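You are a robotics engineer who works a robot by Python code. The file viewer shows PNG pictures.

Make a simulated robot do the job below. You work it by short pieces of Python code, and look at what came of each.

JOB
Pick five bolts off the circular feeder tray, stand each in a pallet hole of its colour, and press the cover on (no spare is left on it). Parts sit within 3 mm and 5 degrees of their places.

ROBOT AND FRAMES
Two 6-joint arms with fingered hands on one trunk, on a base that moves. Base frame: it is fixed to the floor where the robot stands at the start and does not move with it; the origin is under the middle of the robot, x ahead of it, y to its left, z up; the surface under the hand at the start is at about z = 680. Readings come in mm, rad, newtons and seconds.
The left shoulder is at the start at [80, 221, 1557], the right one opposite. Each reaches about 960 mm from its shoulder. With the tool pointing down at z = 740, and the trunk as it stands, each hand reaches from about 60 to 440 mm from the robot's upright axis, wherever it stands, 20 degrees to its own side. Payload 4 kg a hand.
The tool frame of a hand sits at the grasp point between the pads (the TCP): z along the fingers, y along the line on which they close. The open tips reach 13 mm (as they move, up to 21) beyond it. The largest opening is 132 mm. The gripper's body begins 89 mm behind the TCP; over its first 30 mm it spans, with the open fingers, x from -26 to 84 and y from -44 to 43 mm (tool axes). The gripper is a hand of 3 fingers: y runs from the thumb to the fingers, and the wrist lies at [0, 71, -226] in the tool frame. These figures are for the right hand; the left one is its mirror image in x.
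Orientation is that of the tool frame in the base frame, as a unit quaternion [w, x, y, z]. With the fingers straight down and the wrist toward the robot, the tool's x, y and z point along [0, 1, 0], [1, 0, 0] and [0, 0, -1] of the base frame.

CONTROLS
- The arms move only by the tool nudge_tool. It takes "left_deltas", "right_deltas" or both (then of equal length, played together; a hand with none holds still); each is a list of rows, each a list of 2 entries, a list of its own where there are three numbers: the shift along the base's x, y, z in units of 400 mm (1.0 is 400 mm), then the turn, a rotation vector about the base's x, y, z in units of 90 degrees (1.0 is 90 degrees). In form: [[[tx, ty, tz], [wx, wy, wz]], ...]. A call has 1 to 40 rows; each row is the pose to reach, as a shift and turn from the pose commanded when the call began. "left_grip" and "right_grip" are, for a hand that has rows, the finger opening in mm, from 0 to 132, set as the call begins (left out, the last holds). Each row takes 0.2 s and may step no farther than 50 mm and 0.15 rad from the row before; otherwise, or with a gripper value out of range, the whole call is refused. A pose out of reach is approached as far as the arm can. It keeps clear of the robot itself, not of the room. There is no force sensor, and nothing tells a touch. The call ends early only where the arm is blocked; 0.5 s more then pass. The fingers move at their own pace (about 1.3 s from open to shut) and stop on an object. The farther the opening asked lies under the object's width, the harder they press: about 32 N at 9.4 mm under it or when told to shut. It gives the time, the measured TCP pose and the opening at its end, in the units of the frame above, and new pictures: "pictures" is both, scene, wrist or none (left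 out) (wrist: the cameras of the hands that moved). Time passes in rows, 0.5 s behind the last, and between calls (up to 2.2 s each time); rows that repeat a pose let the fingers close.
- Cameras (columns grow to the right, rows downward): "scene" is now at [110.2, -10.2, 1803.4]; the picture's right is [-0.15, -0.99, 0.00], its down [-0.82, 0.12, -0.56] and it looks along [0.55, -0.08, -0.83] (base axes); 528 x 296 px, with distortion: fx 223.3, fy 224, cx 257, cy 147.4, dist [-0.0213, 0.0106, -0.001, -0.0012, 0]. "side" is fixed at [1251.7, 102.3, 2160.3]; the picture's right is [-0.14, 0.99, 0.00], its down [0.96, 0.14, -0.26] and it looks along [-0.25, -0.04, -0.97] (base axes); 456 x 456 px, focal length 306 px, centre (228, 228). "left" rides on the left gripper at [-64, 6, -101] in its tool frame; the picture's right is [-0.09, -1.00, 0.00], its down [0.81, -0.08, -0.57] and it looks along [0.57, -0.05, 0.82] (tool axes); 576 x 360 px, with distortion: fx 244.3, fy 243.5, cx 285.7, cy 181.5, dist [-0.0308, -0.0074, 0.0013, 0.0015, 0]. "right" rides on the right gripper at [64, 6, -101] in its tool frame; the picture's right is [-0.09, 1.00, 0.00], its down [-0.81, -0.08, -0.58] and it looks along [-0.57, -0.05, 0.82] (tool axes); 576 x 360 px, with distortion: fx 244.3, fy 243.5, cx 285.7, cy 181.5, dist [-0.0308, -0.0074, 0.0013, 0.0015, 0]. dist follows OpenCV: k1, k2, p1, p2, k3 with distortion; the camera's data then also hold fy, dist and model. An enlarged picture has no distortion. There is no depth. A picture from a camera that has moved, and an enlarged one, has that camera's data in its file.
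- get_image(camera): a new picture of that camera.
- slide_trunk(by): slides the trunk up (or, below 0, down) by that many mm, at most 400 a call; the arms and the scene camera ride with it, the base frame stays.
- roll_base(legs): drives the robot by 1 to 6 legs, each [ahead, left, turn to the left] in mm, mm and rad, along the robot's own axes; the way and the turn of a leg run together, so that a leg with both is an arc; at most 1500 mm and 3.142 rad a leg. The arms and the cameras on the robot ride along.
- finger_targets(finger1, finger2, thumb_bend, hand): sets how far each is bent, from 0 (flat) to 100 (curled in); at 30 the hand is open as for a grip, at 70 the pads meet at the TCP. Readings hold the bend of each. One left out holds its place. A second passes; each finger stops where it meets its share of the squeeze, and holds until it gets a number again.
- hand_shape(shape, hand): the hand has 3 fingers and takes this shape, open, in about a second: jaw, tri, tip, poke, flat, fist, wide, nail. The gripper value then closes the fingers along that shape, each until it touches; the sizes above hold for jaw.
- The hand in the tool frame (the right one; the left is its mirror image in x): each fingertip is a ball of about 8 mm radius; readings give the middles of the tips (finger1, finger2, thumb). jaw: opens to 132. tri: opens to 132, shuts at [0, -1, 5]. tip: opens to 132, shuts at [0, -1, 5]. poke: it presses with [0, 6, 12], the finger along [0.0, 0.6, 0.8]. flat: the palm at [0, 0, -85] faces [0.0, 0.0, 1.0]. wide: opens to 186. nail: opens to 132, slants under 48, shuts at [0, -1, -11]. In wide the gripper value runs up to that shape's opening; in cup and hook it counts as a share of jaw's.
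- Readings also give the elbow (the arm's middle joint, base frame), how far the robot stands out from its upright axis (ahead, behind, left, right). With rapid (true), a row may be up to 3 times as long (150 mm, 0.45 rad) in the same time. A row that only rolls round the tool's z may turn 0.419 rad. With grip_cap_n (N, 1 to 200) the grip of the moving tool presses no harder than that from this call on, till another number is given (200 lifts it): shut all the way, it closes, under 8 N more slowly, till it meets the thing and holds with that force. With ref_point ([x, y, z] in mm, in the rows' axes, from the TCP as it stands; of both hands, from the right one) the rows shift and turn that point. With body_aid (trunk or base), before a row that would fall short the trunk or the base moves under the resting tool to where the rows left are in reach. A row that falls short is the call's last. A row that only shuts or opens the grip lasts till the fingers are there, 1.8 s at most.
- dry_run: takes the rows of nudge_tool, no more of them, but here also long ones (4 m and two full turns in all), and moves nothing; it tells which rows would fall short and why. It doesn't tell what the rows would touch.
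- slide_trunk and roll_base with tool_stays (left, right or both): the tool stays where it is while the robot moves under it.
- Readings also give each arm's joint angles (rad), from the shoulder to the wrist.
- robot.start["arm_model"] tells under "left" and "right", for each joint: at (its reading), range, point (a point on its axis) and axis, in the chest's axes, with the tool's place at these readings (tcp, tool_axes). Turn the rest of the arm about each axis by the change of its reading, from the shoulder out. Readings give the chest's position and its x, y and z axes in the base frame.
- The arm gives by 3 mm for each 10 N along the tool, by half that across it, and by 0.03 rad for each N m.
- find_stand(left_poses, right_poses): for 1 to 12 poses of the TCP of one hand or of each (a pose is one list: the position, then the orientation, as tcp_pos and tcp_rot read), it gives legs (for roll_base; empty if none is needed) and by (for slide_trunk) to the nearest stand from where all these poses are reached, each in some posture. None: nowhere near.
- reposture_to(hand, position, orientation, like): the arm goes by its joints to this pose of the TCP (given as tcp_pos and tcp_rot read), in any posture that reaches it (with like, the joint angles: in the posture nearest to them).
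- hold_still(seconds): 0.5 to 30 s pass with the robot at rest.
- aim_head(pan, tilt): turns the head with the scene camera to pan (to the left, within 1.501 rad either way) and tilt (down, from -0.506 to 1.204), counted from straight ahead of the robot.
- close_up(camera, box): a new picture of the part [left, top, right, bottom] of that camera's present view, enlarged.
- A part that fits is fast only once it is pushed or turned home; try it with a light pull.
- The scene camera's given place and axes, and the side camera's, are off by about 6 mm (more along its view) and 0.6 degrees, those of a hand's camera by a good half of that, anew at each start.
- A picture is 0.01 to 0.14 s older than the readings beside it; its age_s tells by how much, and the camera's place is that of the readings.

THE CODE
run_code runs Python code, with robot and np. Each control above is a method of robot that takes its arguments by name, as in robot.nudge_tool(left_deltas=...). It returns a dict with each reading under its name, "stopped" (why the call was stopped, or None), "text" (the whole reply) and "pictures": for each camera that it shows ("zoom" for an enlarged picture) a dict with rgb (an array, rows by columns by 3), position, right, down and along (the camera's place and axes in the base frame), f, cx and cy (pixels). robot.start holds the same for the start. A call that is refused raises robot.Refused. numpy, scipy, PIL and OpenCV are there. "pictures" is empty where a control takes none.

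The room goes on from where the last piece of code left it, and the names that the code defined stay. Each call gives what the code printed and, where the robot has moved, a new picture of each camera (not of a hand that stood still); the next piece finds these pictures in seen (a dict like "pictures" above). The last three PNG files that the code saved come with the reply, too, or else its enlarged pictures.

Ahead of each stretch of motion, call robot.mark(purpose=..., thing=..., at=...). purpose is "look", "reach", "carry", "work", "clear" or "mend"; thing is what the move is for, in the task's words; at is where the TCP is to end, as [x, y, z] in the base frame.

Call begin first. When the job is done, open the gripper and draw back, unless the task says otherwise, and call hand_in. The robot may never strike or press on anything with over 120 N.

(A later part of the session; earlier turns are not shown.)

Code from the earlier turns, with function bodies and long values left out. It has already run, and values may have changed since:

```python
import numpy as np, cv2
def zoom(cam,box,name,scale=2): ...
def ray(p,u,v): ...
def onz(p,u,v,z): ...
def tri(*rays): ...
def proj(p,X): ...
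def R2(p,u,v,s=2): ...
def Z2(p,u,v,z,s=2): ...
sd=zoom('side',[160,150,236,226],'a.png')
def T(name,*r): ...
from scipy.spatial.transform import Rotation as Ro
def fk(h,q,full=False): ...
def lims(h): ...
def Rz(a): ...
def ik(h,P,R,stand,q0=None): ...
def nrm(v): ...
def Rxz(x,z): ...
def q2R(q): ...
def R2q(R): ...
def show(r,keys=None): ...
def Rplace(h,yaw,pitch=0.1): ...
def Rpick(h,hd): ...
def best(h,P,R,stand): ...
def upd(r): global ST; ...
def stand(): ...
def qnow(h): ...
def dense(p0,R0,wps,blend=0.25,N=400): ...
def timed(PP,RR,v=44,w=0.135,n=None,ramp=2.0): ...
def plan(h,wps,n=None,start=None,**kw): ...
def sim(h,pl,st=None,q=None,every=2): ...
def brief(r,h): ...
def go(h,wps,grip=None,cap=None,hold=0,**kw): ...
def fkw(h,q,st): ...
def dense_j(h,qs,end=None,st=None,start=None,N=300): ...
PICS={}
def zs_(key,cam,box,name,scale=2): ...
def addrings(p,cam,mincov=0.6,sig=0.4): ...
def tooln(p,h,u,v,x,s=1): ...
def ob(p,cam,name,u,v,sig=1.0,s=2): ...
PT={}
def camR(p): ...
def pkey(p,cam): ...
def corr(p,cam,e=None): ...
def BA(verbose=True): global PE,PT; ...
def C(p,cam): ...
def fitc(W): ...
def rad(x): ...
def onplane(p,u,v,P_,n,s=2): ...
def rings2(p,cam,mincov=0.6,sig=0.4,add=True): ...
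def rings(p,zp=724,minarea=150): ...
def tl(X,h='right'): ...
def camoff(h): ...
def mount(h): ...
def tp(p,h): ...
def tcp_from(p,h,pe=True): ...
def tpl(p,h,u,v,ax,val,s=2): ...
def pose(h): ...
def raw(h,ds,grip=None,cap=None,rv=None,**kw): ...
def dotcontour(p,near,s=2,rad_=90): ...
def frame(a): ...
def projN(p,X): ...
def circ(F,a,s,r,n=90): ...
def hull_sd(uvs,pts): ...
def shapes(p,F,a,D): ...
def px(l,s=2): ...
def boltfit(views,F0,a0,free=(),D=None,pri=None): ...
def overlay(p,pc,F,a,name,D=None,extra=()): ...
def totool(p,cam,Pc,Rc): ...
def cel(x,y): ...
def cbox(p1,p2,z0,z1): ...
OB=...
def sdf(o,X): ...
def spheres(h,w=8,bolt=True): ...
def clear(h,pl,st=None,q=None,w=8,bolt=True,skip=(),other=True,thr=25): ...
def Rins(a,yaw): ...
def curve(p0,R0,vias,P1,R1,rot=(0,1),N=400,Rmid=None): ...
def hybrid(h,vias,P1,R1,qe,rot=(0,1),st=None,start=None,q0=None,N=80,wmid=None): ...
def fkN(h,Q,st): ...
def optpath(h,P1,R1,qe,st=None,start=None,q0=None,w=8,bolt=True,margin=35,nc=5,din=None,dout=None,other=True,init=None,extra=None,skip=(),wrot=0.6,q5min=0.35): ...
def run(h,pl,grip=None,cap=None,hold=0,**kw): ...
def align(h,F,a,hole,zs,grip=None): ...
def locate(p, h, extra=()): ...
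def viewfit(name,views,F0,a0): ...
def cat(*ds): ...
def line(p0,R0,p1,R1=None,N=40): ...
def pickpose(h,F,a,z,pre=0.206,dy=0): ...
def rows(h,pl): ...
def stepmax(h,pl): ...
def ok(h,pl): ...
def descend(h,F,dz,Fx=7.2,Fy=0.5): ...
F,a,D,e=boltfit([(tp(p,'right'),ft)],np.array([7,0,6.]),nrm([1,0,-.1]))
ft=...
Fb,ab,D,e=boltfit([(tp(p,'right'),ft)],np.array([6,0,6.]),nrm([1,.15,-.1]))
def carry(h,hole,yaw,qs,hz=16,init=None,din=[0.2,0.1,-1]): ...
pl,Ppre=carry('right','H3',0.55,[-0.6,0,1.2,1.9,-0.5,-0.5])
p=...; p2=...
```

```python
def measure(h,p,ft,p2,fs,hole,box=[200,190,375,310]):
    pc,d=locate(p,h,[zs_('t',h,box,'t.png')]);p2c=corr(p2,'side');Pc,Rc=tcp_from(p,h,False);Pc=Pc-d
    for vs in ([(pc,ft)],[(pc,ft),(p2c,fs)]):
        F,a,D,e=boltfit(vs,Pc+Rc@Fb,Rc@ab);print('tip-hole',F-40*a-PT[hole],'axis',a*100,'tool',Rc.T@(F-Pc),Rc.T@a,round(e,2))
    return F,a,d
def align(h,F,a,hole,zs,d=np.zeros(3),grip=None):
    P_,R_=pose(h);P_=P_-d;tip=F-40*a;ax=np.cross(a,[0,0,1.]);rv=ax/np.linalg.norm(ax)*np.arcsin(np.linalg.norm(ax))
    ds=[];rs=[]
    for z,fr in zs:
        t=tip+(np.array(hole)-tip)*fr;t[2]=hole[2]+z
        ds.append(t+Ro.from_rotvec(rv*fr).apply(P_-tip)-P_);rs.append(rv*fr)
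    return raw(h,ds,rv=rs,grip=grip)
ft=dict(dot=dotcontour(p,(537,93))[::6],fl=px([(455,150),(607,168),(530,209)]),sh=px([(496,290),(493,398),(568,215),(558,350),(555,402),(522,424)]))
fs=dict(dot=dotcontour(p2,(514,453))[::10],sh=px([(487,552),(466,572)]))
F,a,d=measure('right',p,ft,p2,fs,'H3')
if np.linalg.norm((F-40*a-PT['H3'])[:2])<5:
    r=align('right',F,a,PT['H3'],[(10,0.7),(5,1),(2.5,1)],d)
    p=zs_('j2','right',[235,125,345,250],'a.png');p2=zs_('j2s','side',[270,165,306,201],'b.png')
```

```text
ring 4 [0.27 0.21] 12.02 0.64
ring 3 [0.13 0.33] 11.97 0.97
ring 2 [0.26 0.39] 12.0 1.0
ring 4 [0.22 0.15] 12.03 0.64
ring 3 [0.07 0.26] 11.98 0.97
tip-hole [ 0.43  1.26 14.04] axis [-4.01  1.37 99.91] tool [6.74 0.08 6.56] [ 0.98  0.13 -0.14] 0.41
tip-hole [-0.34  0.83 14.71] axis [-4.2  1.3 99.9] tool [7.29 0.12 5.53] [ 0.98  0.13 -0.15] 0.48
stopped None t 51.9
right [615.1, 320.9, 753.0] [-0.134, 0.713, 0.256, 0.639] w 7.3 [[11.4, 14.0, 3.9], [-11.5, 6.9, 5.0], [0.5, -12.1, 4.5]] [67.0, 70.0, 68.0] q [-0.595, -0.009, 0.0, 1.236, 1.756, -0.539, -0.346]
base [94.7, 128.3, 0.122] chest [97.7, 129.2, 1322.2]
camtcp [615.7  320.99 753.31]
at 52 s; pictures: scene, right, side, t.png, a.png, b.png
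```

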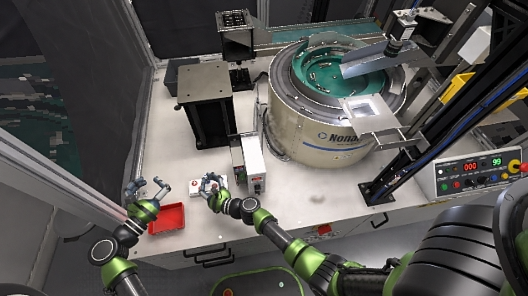

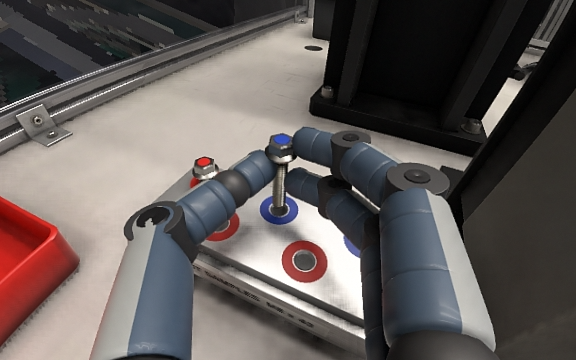

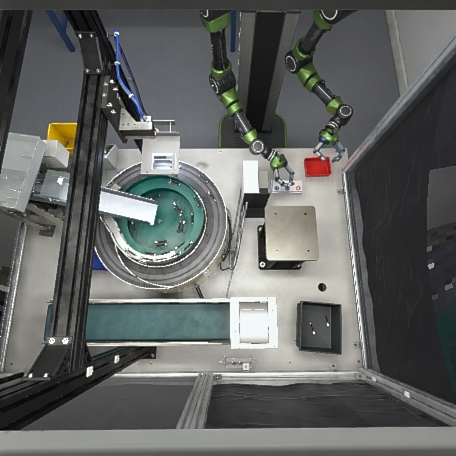

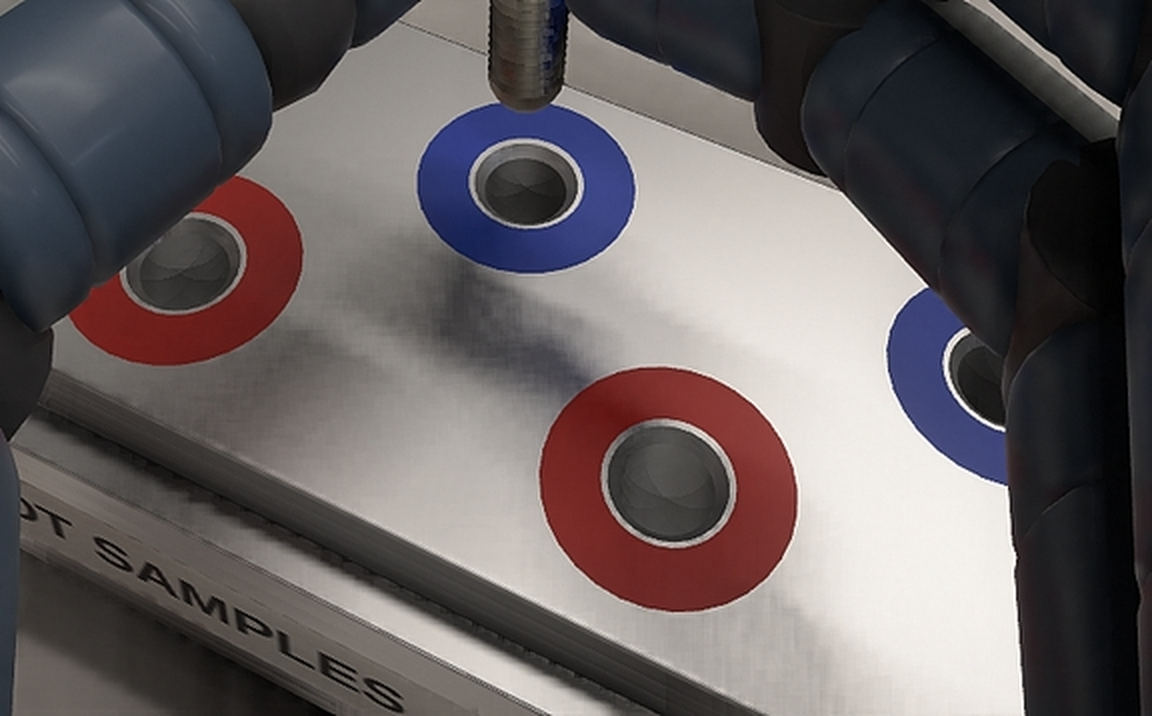

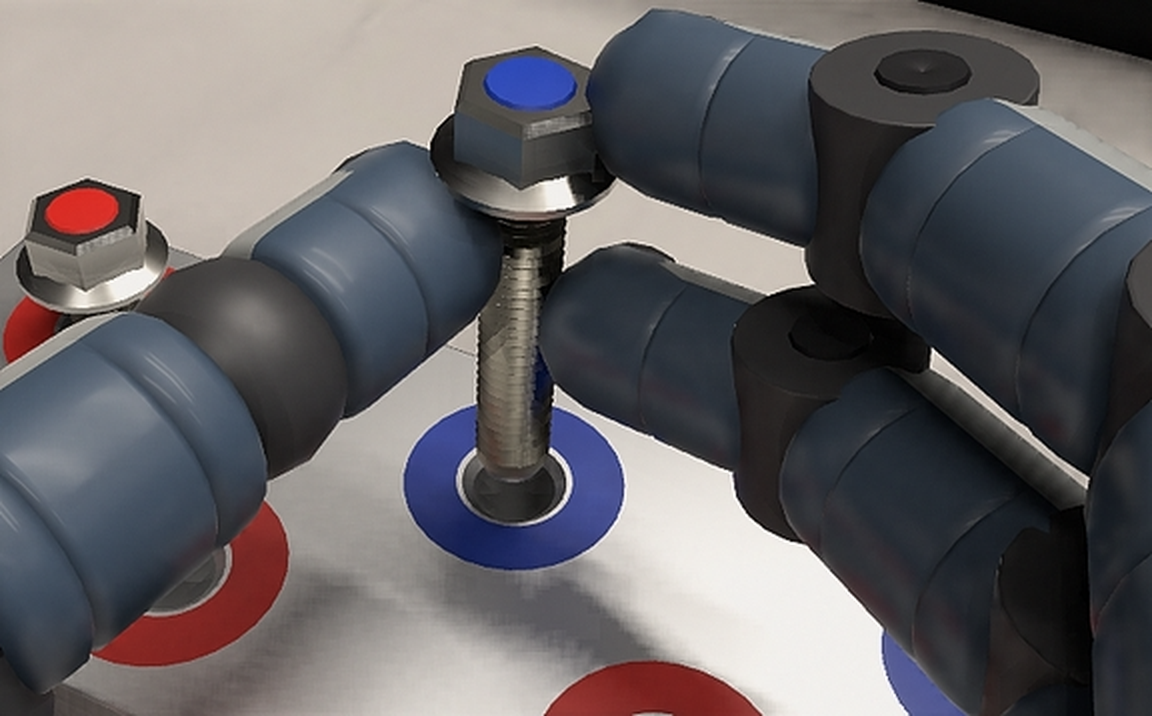

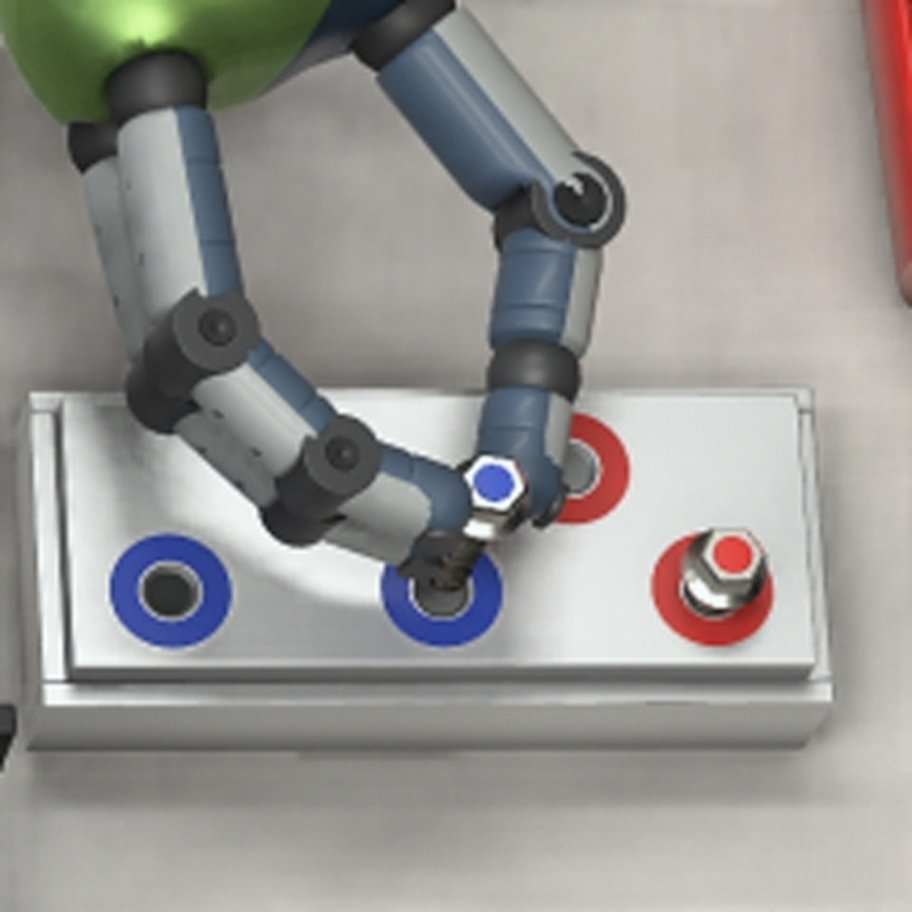

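```python
import os
def measure(h,p,ft,p2,fs,hole,box=[200,190,375,310]):
    q=robot.close_up(camera=h,box=box)['pictures']['zoom']
    pc,d=locate(p,h,[q]);p2c=corr(p2,'side');Pc,Rc=tcp_from(p,h,False);Pc=Pc-d
    for vs in ([(pc,ft)],[(pc,ft),(p2c,fs)]):
        F,a,D,e=boltfit(vs,Pc+Rc@Fb,Rc@ab);print('tip-hole',F-40*a-PT[hole],'axis',a*100,'tool',Rc.T@(F-Pc),Rc.T@a,round(e,2))
    return F,a,d
ft=dict(dot=dotcontour(p,(530,82))[::6],fl=px([(430,150),(615,172),(525,221)]),sh=px([(479,320),(476,448),(565,232),(553,400),(549,453),(512,483)]))
fs=dict(dot=dotcontour(p2,(494,481))[::10],sh=px([(467,575),(447,591)]))
F,a,d=measure('right',p,ft,p2,fs,'H3')
off=F-40*a-PT['H3']
if np.linalg.norm(off[:2])<1.5:
    c=-off*[0.7,0.7,0];dz=off[2]+11
    r=raw('right',[c+[0,0,-2],c+[0,0,-dz*.42],c+[0,0,-dz*.75],c+[0,0,-dz]])
    p=zs_('j3','right',[235,125,345,250],'a.png')
```

```text
ring 3 [ 1.08 -0.44] 12.01 0.92
ring 2 [ 1.14 -0.38] 12.04 1.0
ring 3 [ 1.   -0.47] 12.01 0.92
tip-hole [-0.44  0.04  3.63] axis [  0.67   0.42 100.  ] tool [6.79 0.1  6.36] [ 0.98  0.14 -0.14] 0.35
tip-hole [-0.95 -0.27  4.1 ] axis [  0.52   0.4  100.  ] tool [7.17 0.13 5.66] [ 0.98  0.13 -0.14] 0.42
stopped None t 53.1
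right [616.3, 321.4, 736.8] [-0.134, 0.713, 0.256, 0.639] w 7.3 [[11.4, 14.0, 3.9], [-11.5, 6.9, 5.0], [0.5, -12.1, 4.5]] [67.0, 70.0, 68.0] q [-0.595, 0.019, 0.0, 1.155, 1.843, -0.552, -0.449]
base [94.7, 128.3, 0.122] chest [97.7, 129.2, 1322.2]
camtcp [616.78 321.68 737.88]
at 53 s; pictures: scene, right, side, a.png
```

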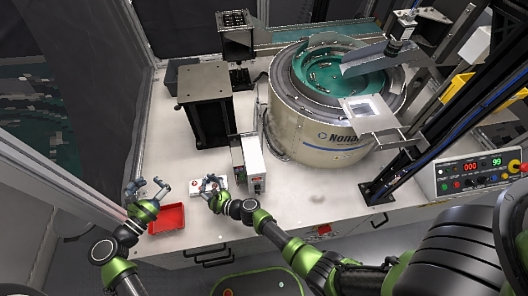

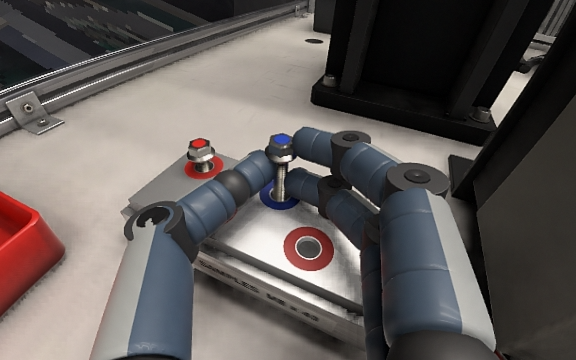

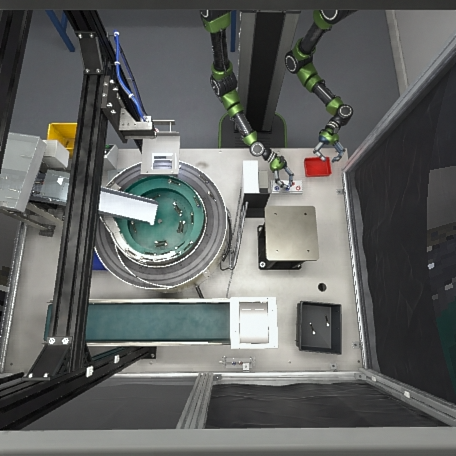

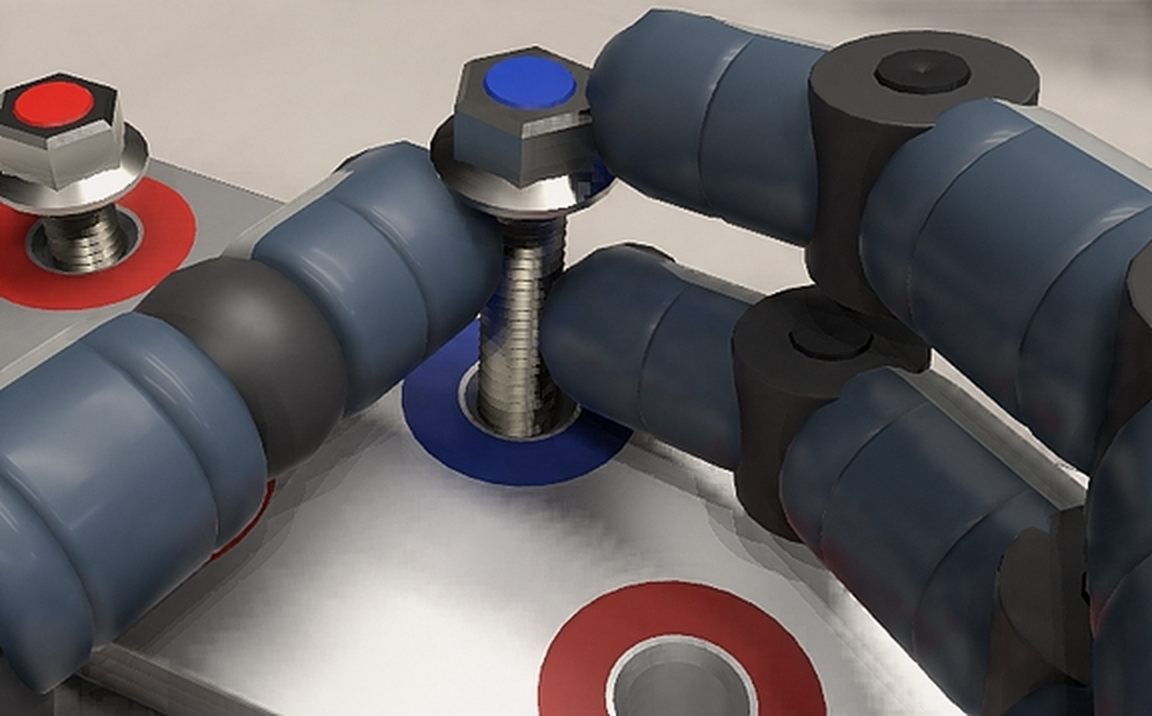

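```python
robot.mark(purpose='clear',thing='blue bolt',at=[612,320,770])
r=raw('right',[[0,0,0],[0,0,0]],grip=25)
p=zs_('j4','right',[235,125,345,250],'a.png');p2=zs_('j4s','side',[270,165,306,201],'b.png')
OB['h3']=('c',PT['H3'][:2],9,PT['H3'][2]+19)
pb=PICS['b1b'];pB=PICS['rB']
ft=dict(fl=px([(752,536),(729,587)]),sh=px([(775,570),(757,598),(886,640),(866,662),(888,662)]))
a3=nrm(PT['B3d']-PT['B3t']);print(PT['B3d'],PT['B3t'],a3)
sdc=corr(sd,'side');F3=Z2(sdc,588,523,990);t3=Z2(sdc,668,605,986);a3=nrm(F3-t3);print(F3,t3,a3,rad(F3))
Ph,Rh=pickpose('right',F3,a3,1018,dy=-3)
qe,e,_=ik('right',Ph,Rh,stand(),[0,0.7,1.5,-0.4,-1.7,-2.6]);print(Ph,qe,e)
p0,R0=pose('right');pu=p0+[0,0,24]
dn=cat(line(p0,R0,pu),optpath('right',Ph,Rh,qe,start=(pu,R0),w=25,bolt=False,dout=[-0.2,-0.1,1],din=[0,0,-1]))
pl=timed(*dn);print(pl[0][::2].round(0));Q=clear('right',pl,w=25,bolt=False,thr=45);ok('right',pl)
clear('right',(np.array([Ph-[0,0,24]]),Ro.from_matrix([Rh])),q=qe,w=25,bolt=False)
```

```text
stopped None t 54.4
right [616.3, 321.5, 736.7] [-0.134, 0.713, 0.256, 0.639] w 25.6 [[11.7, 20.6, 5.1], [-11.8, 20.3, 5.1], [0.6, -21.0, 4.5]] [63.0, 63.0, 62.0] q [-0.595, 0.019, 0.0, 1.155, 1.841, -0.552, -0.447]
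base [94.7, 128.3, 0.122] chest [97.6, 129.2, 1322.2]
camtcp [616.71 321.69 737.81]
[804.27 -35.53 985.75] [830.81   0.92 984.92] [-0.59 -0.81  0.02]
[806.92 -29.71 990.  ] [830.84   0.97 986.  ] [-0.61 -0.78  0.1 ] (229.5, 127.5)
[ 807.54  -22.77 1018.  ] [-0.04  0.67  1.59 -0.38 -1.66 -2.68] 5.981059782989504e-12
[[ 617.  322.  749.]
 [ 603.  329.  806.]
 [ 590.  334.  866.]
 [ 591.  328.  907.]
 [ 605.  315.  934.]
 [ 625.  294.  953.]
 [ 646.  265.  968.]
 [ 667.  230.  980.]
 [ 690.  191.  990.]
 [ 714.  150. 1002.]
 [ 738.  110. 1015.]
 [ 761.   70. 1028.]
 [ 781.   31. 1040.]
 [ 797.   -3. 1041.]
 [ 807.  -22. 1023.]]
rows 30 ikerr 0.0 maxdq [0.05 0.06 0.11 0.16 0.11 0.14] qend [-0.04  0.67  1.59 -0.38 -1.66 -2.68]
{'table': (37.2, 0, 18), 'white': (26.0, 0, 20), 'grey': (25.3, 0, 9), 'pallet': (13.8, 0, 5), 'feeder': (23.0, 29, 0), 'bowl': (11.5, 29, 11), 'h5': (22.2, 0, 10), 'h3': (7.1, 0, 5)}
every row is in reach
rows 1 ikerr 0.0 maxdq 0 qend [-0.04  0.64  1.57 -0.38 -1.61 -2.66]
{'feeder': (-1.0, 0, 0), 'bowl': (2.5, 0, 12)}
at 54 s; pictures: scene, right, side, a.png, b.png
```

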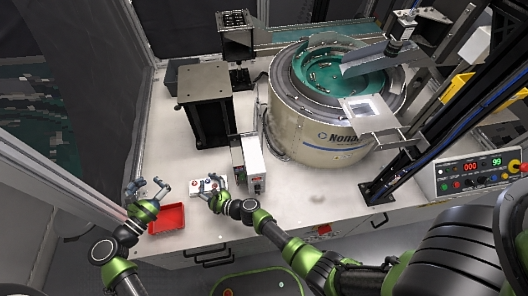

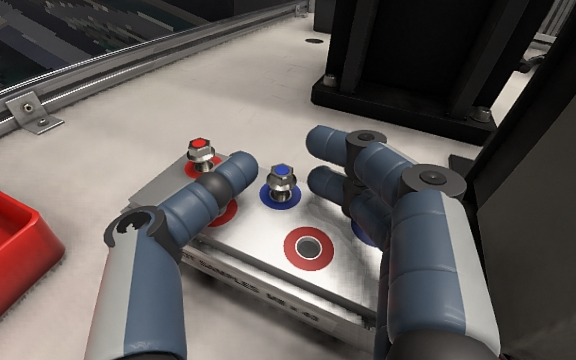

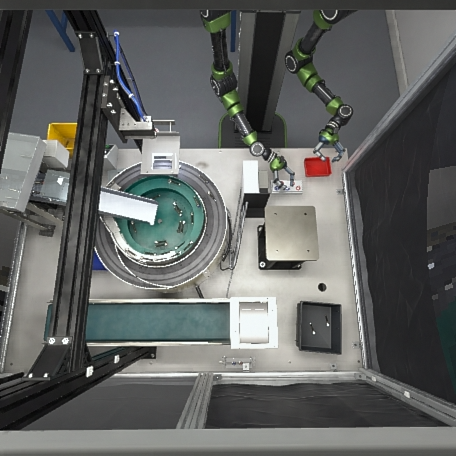

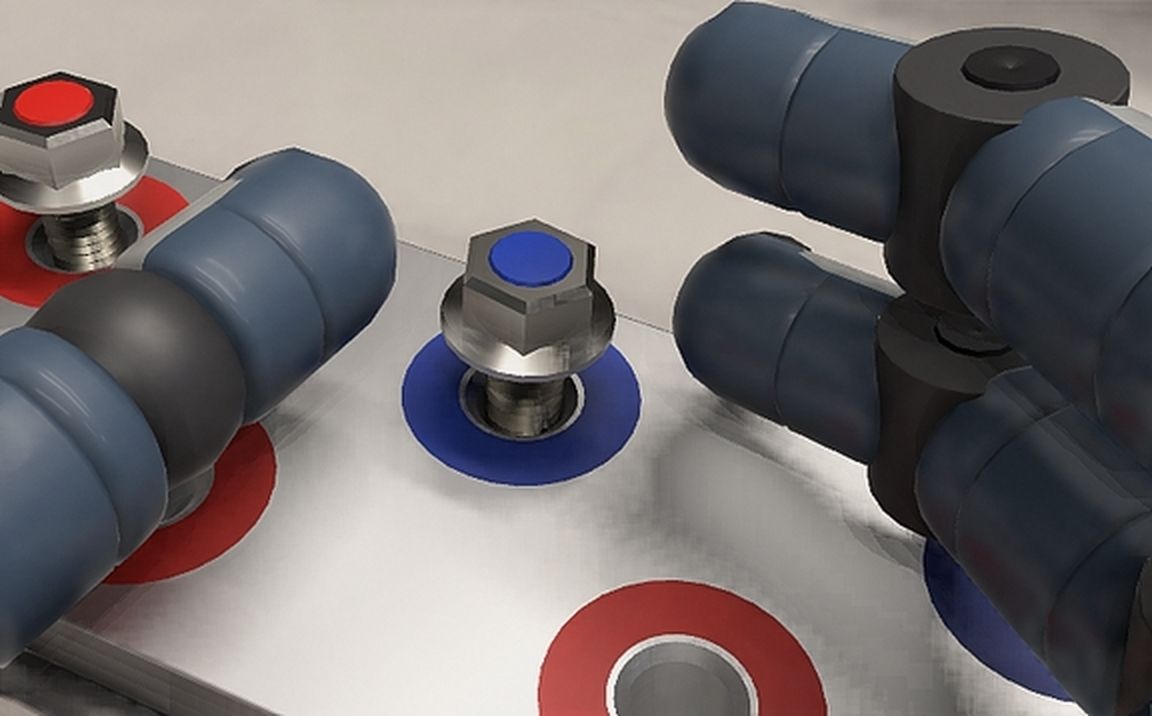

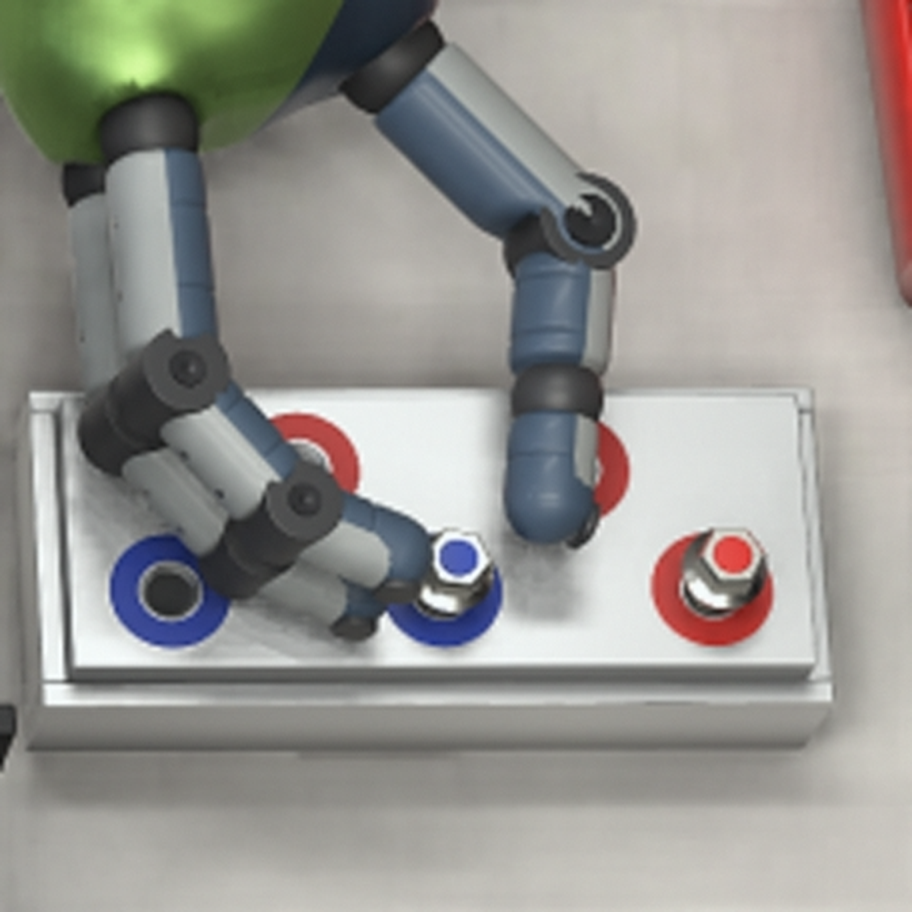

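```python
robot.mark(purpose='reach',thing='red bolt',at=[807,-23,994])
r=run('right',pl)
p=zs_('b3a','right',[190,60,380,250],'a.png')
```

```text
stopped None t 61.1
right [806.5, -24.0, 1017.0] [0.0, -0.527, 0.85, 0.0] w 24.5 [[11.7, 20.0, 6.4], [-11.8, 20.3, 5.1], [0.6, -21.0, 4.5]] [63.0, 63.0, 62.0] q [-0.04, 0.663, 0.0, 1.616, -0.386, -1.67, -2.681]
base [94.7, 128.3, 0.122] chest [99.7, 129.0, 1322.4]
camtcp [ 806.2   -23.1  1017.24] target [ 807.54  -22.77 1018.  ]
at 61 s; pictures: scene, right, side, a.png
```

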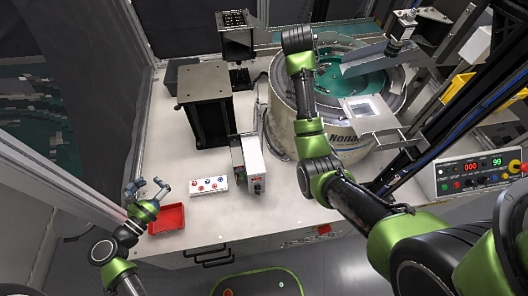

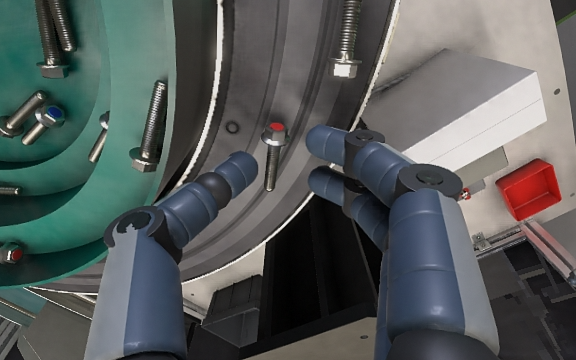

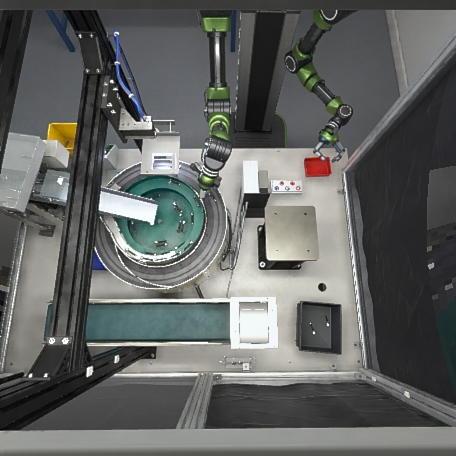

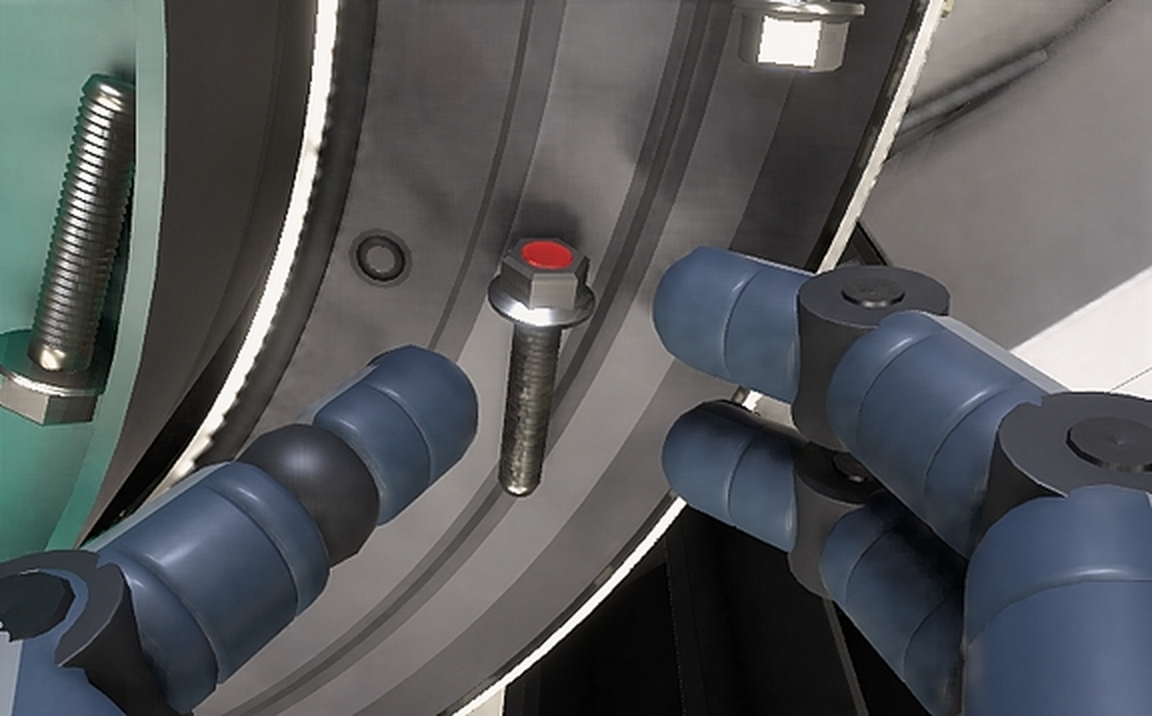

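```python
ob(p,'right','rs2',381,257);ob(p,'right','B3d',546,254)
def lying(h,p,ft,F0,a0):
    F,a,D,e=boltfit([(tp(p,h),ft)],np.array(F0,float),nrm(a0));Pc,Rc=tcp_from(p,h,False);print('tool',F,a,round(e,2),'world',Pc+Rc@F,Rc@a)
    F2,a2,D,e=boltfit([(tp(p,h),ft)],F,a,pri=lambda F,a,d:np.r_[((Pc+Rc@F)[2]-989.3)*2,((Rc@a)[2]-0.11)*100]);print('tool',F2,a2,round(e,2),'world',Pc+Rc@F2,Rc@a2)
    return F2,a2
ft=dict(dot=dotcontour(p,(546,254))[::5],fl=px([(488,292),(596,303),(540,329)]),sh=px([(513,335),(561,335),(499,478),(541,482),(518,497)]))
F,a=lying('right',p,ft,[5,-4,28],[1,.2,-.1])
if abs(F[0]-6.5)<6 and abs(F[1]+3)<5:
    r=descend('right',F,pose('right')[0][2]-994.2,Fx=6.8,Fy=-3.0)
    p=zs_('b3b','right',[150,100,360,260],'a.png')
```

```text
tool [ 5.32 -3.77 27.03] [ 0.97  0.22 -0.12] 0.17 world [807.24 -29.59 990.22] [-0.62 -0.77  0.12]
tool [ 4.94 -3.85 27.87] [ 0.97  0.22 -0.11] 0.18 world [807.48 -29.28 989.38] [-0.62 -0.77  0.11]
stopped None t 62.3
right [809.0, -20.0, 995.5] [0.0, -0.528, 0.849, -0.001] w 24.5 [[11.7, 20.0, 6.4], [-11.8, 20.3, 5.1], [0.6, -21.0, 4.5]] [63.0, 63.0, 62.0] q [-0.044, 0.637, 0.0, 1.592, -0.387, -1.621, -2.658]
base [94.7, 128.3, 0.122] chest [99.6, 129.0, 1322.4]
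camtcp [808.17 -22.48 995.61]
at 62 s; pictures: scene, right, side, a.png
```

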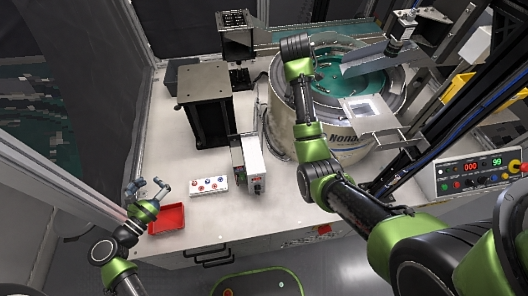

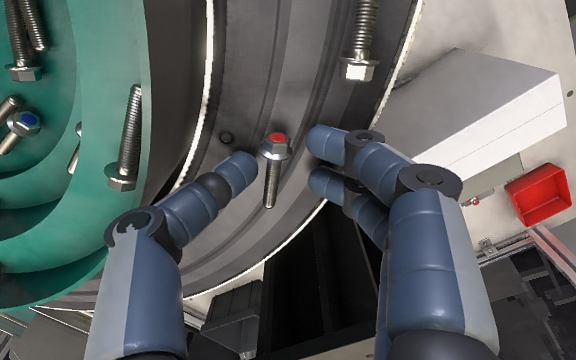

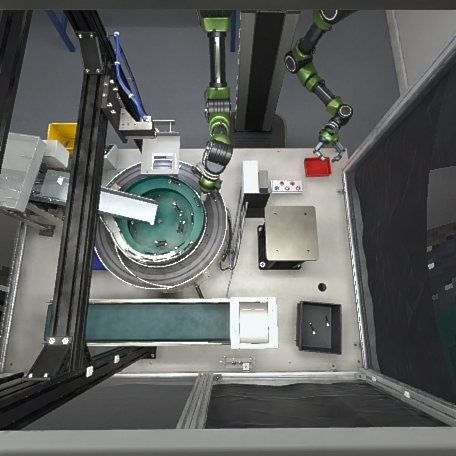

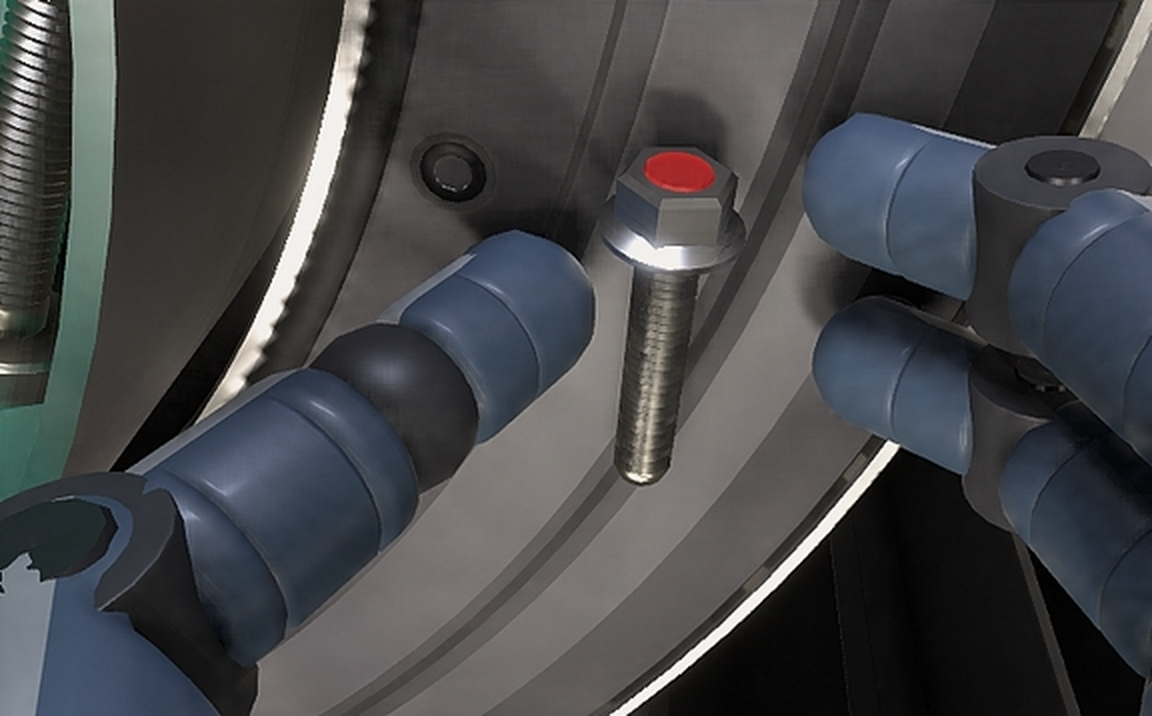

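```python
ft=dict(dot=dotcontour(p,(678,171))[::5],fl=px([(600,222),(746,236),(670,273)]),sh=px([(633,280),(698,280),(615,460),(671,466),(640,486)]))
F,a=lying('right',p,ft,[6,-3,6],[1,.2,-.1])
if 4.5<F[0]<9.5:
    r=raw('right',[[0,0,-1.0]]*5,grip=0,cap=5)
    if 4<r['right_grip_width']<10:
        robot.mark(purpose='carry',thing='red bolt',at=[586,346,738])
        r=raw('right',[[0,0,5],[0,0,13],[0,0,24],[0,0,34],[0,0,38]])
    p=zs_('b3d','right',[230,120,340,225],'b.png')
```

```text
tool [ 7.79 -2.46  6.91] [ 0.97  0.22 -0.11] 0.24 world [806.93 -30.56 988.7 ] [-0.63 -0.77  0.11]
tool [ 8.04 -2.42  6.43] [ 0.97  0.22 -0.11] 0.25 world [806.78 -30.76 989.19] [-0.63 -0.77  0.11]
stopped None t 63.9
right [808.2, -20.2, 994.2] [0.0, -0.528, 0.849, -0.001] w 9.5 [[11.5, 11.4, 5.1], [-12.2, 6.1, 4.6], [0.0, -16.3, 4.1]] [68.0, 71.0, 65.0] q [-0.045, 0.634, 0.0, 1.595, -0.387, -1.621, -2.658]
base [94.7, 128.3, 0.122] chest [99.5, 129.0, 1322.4]
camtcp [807.05 -21.63 995.06]
stopped None t 65.3
right [809.2, -21.7, 1032.9] [0.001, -0.528, 0.849, -0.001] w 8.2 [[11.1, 10.5, 5.0], [-12.0, 6.4, 3.6], [-0.1, -13.2, 3.5]] [68.0, 71.0, 66.0] q [-0.044, 0.688, 0.0, 1.62, -0.389, -1.695, -2.688]
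base [94.7, 128.3, 0.122] chest [99.6, 129.0, 1322.4]
camtcp [ 807.6   -22.2  1031.92]
at 65 s; pictures: scene, right, side, b.png
```

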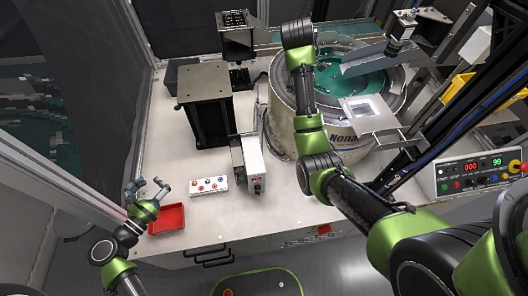

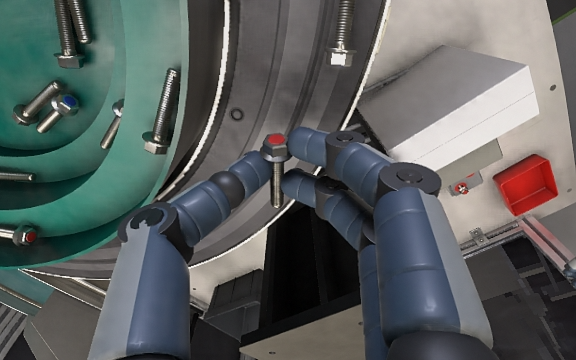

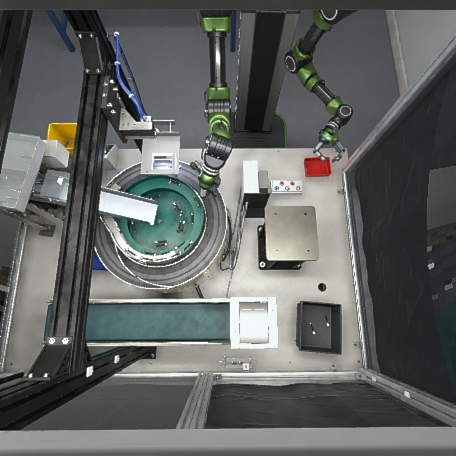

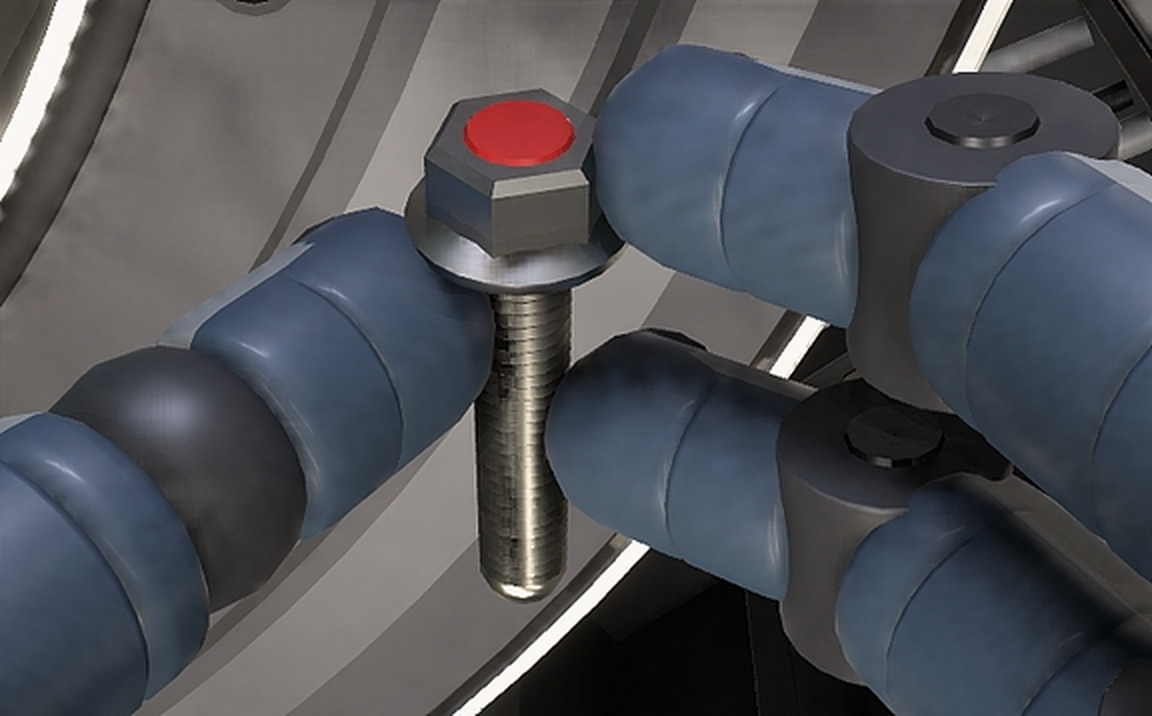

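```python
ft=dict(dot=dotcontour(p,(518,132))[::8],fl=px([(405,212),(520,294),(450,278),(590,280),(622,247)]),sh=px([(476,410),(480,570),(572,300),(567,520),(567,565),(525,602)]))
Fb,ab,D,e=boltfit([(tp(p,'right'),ft)],np.array([6,0,6.]),nrm([1,.15,-.1]));print('tool',Fb,ab,e)
pl,Ppre=carry('right','H4',0.45,[-0.7,0,1.2,2.2,-0.5,-0.7],hz=14,din=[0.3,0.15,-1])
ok('right',pl)
```

```text
tool [ 6.94 -2.17  6.83] [ 0.98  0.1  -0.15] 0.36027987948990614
[585.35 342.75 763.88] [-0.77 -0.03  1.29  1.99 -0.29 -0.46] 2.3118480031160044e-13 [-0.77  0.    1.16  2.23 -0.34 -0.72] 3.092495050859948e-12
[[ 805.  -17. 1032.]
 [ 785.   22. 1031.]
 [ 762.   65. 1023.]
 [ 740.  107. 1011.]
 [ 715.  148.  999.]
 [ 689.  188.  987.]
 [ 662.  226.  976.]
 [ 638.  260.  966.]
 [ 618.  291.  954.]
 [ 599.  313.  939.]
 [ 584.  328.  917.]
 [ 572.  335.  885.]
 [ 569.  339.  843.]
 [ 576.  340.  800.]
 [ 584.  342.  768.]]
rows 30 ikerr 0.0 maxdq [0.04 0.06 0.08 0.18 0.12 0.15] qend [-0.77 -0.03  1.29  1.99 -0.29 -0.46]
{'white': (31.9, 19, 18), 'grey': (32.6, 19, 18), 'pallet': (10.3, 29, 23), 'feeder': (34.3, 2, 10), 'bowl': (28.2, 0, 11), 'h5': (26.7, 29, 23), 'h3': (17.8, 29, 5)}
rows 1 ikerr 0.0 maxdq 0 qend [-0.77  0.    1.16  2.22 -0.34 -0.71]
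{'pallet': (2.4, 0, 5), 'h5': (19.6, 0, 10), 'h3': (5.7, 0, 5)}
every row is in reach
at 65 s; pictures: scene, side
```

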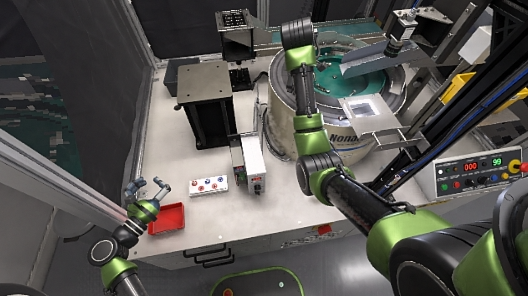

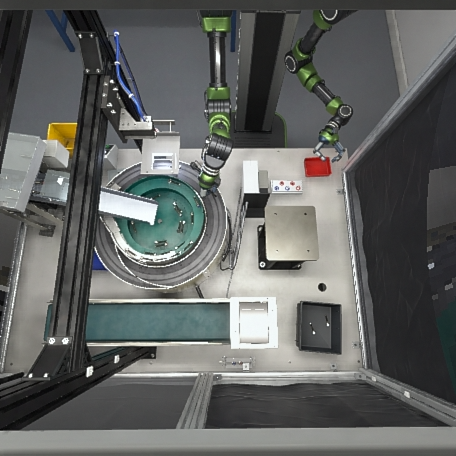

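```python
r=run('right',pl)
p=zs_('k1','right',[220,120,360,270],'a.png');p2=zs_('k1s','side',[270,160,306,196],'b.png')
```

```text
stopped None t 71.7
right [585.8, 344.5, 764.6] [-0.11, 0.73, 0.211, 0.641] w 6.9 [[12.0, 9.6, 4.9], [-11.7, 5.1, 3.2], [-0.6, -14.1, 3.5]] [69.0, 71.0, 67.0] q [-0.771, -0.033, 0.0, 1.3, 1.953, -0.281, -0.435]
base [94.7, 128.3, 0.122] chest [97.4, 129.6, 1322.3]
camtcp [584.95 344.37 765.2 ] target [585.35 342.75 763.88]
at 72 s; pictures: scene, right, side, a.png, b.png
```

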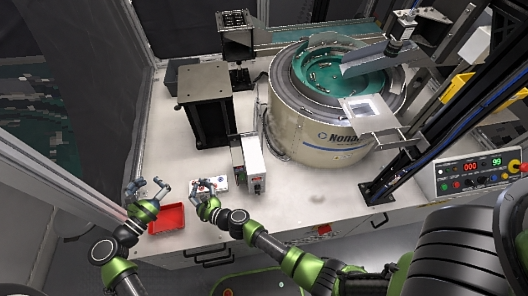

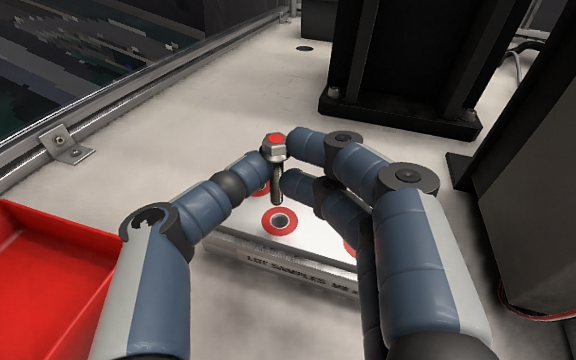

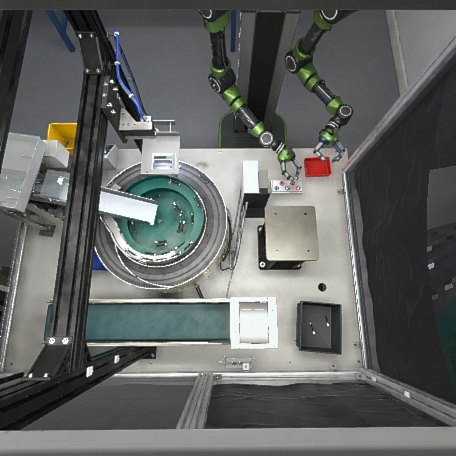

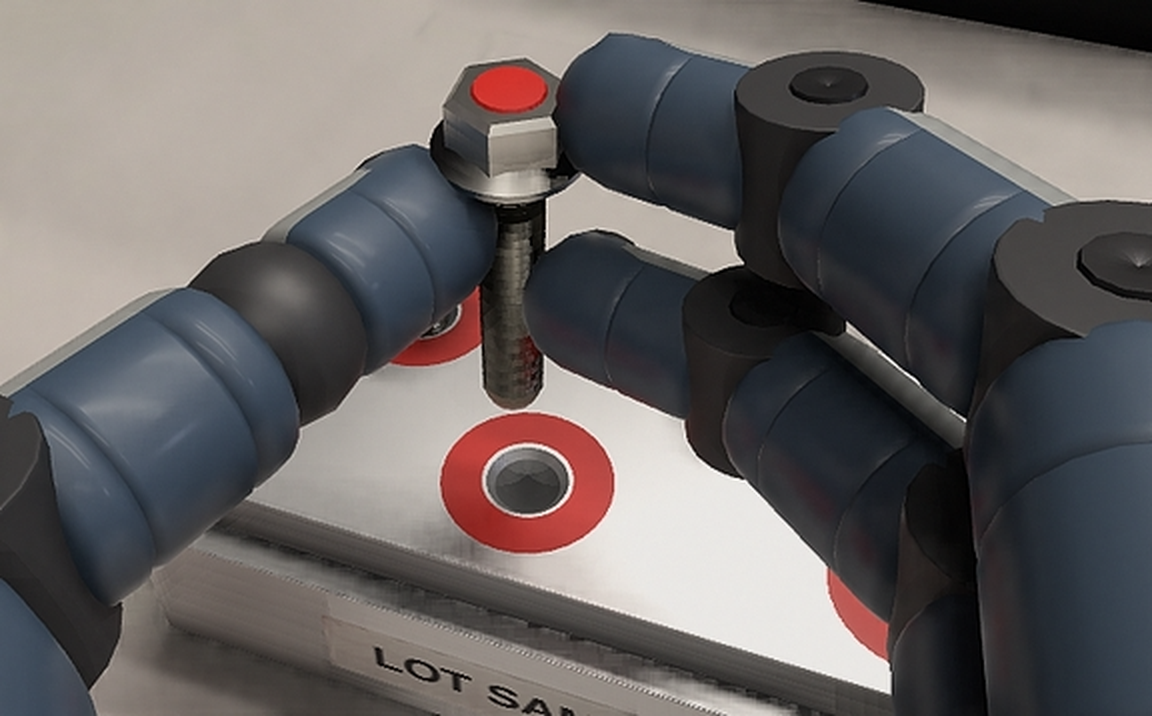

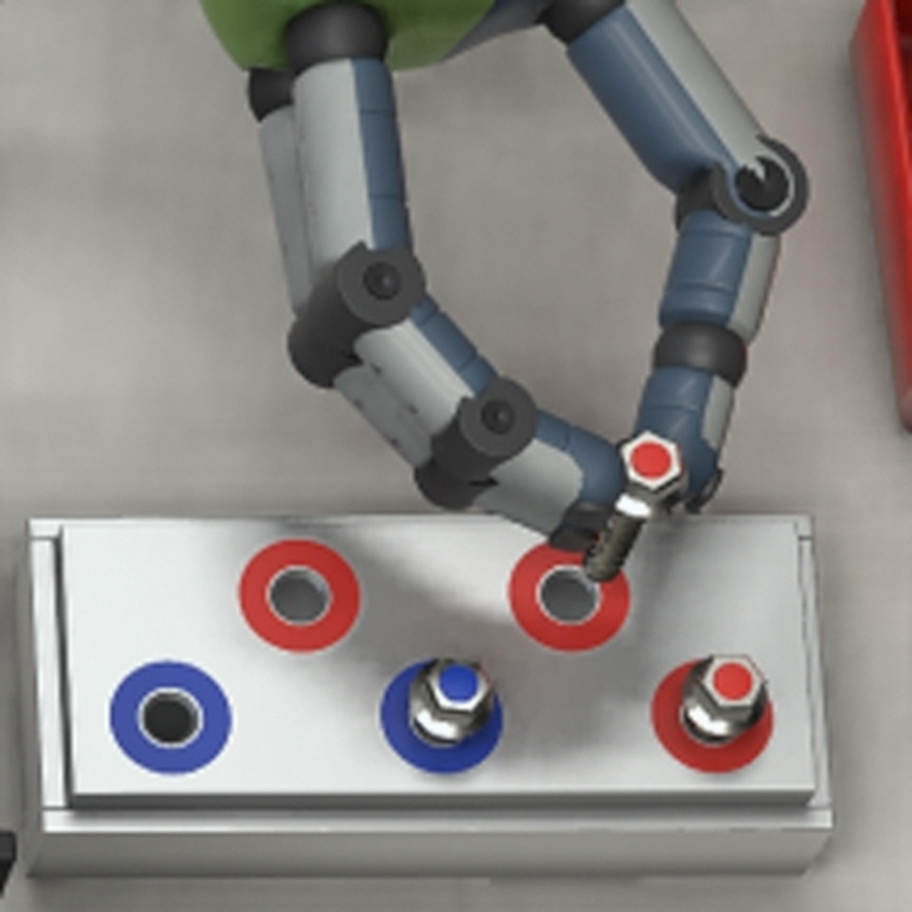

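```python
ft=dict(dot=dotcontour(p,(508,89))[::6],fl=px([(430,148),(579,172),(505,205)]),sh=px([(480,300),(483,383),(546,220),(543,384),(514,409)]))
fs=dict(dot=dotcontour(p2,(651,460))[::10],sh=px([(590,545),(632,545),(622,566),(600,582),(585,565)]))
F,a,d=measure('right',p,ft,p2,fs,'H4')
if np.linalg.norm((F-40*a-PT['H4'])[:2])<5:
    r=align('right',F,a,PT['H4'],[(10,0.7),(5,1),(2.5,1)],d)
    p=zs_('k2','right',[235,125,345,250],'a.png');p2=zs_('k2s','side',[270,160,306,196],'b.png')
```

```text
ring 4 [-0.37 -0.37] 12.04 1.0
ring 4 [-0.44 -0.43] 12.05 1.0
tip-hole [ 1.3   2.78 15.98] axis [-3.64 -0.93 99.93] tool [ 7.63 -2.46  6.73] [ 0.98  0.1  -0.19] 0.25
tip-hole [ 1.16  2.89 16.13] axis [-3.72 -1.29 99.92] tool [ 7.76 -2.49  6.54] [ 0.98  0.11 -0.19] 0.42
stopped None t 72.8
right [586.1, 341.4, 751.4] [-0.11, 0.743, 0.212, 0.625] w 6.9 [[12.0, 9.6, 4.9], [-11.7, 5.1, 3.2], [-0.6, -14.1, 3.5]] [69.0, 71.0, 67.0] q [-0.759, -0.026, 0.0, 1.279, 1.881, -0.291, -0.34]
base [94.7, 128.3, 0.122] chest [97.4, 129.6, 1322.3]
camtcp [585.98 342.63 752.87]
at 73 s; pictures: scene, right, side, a.png, b.png
```

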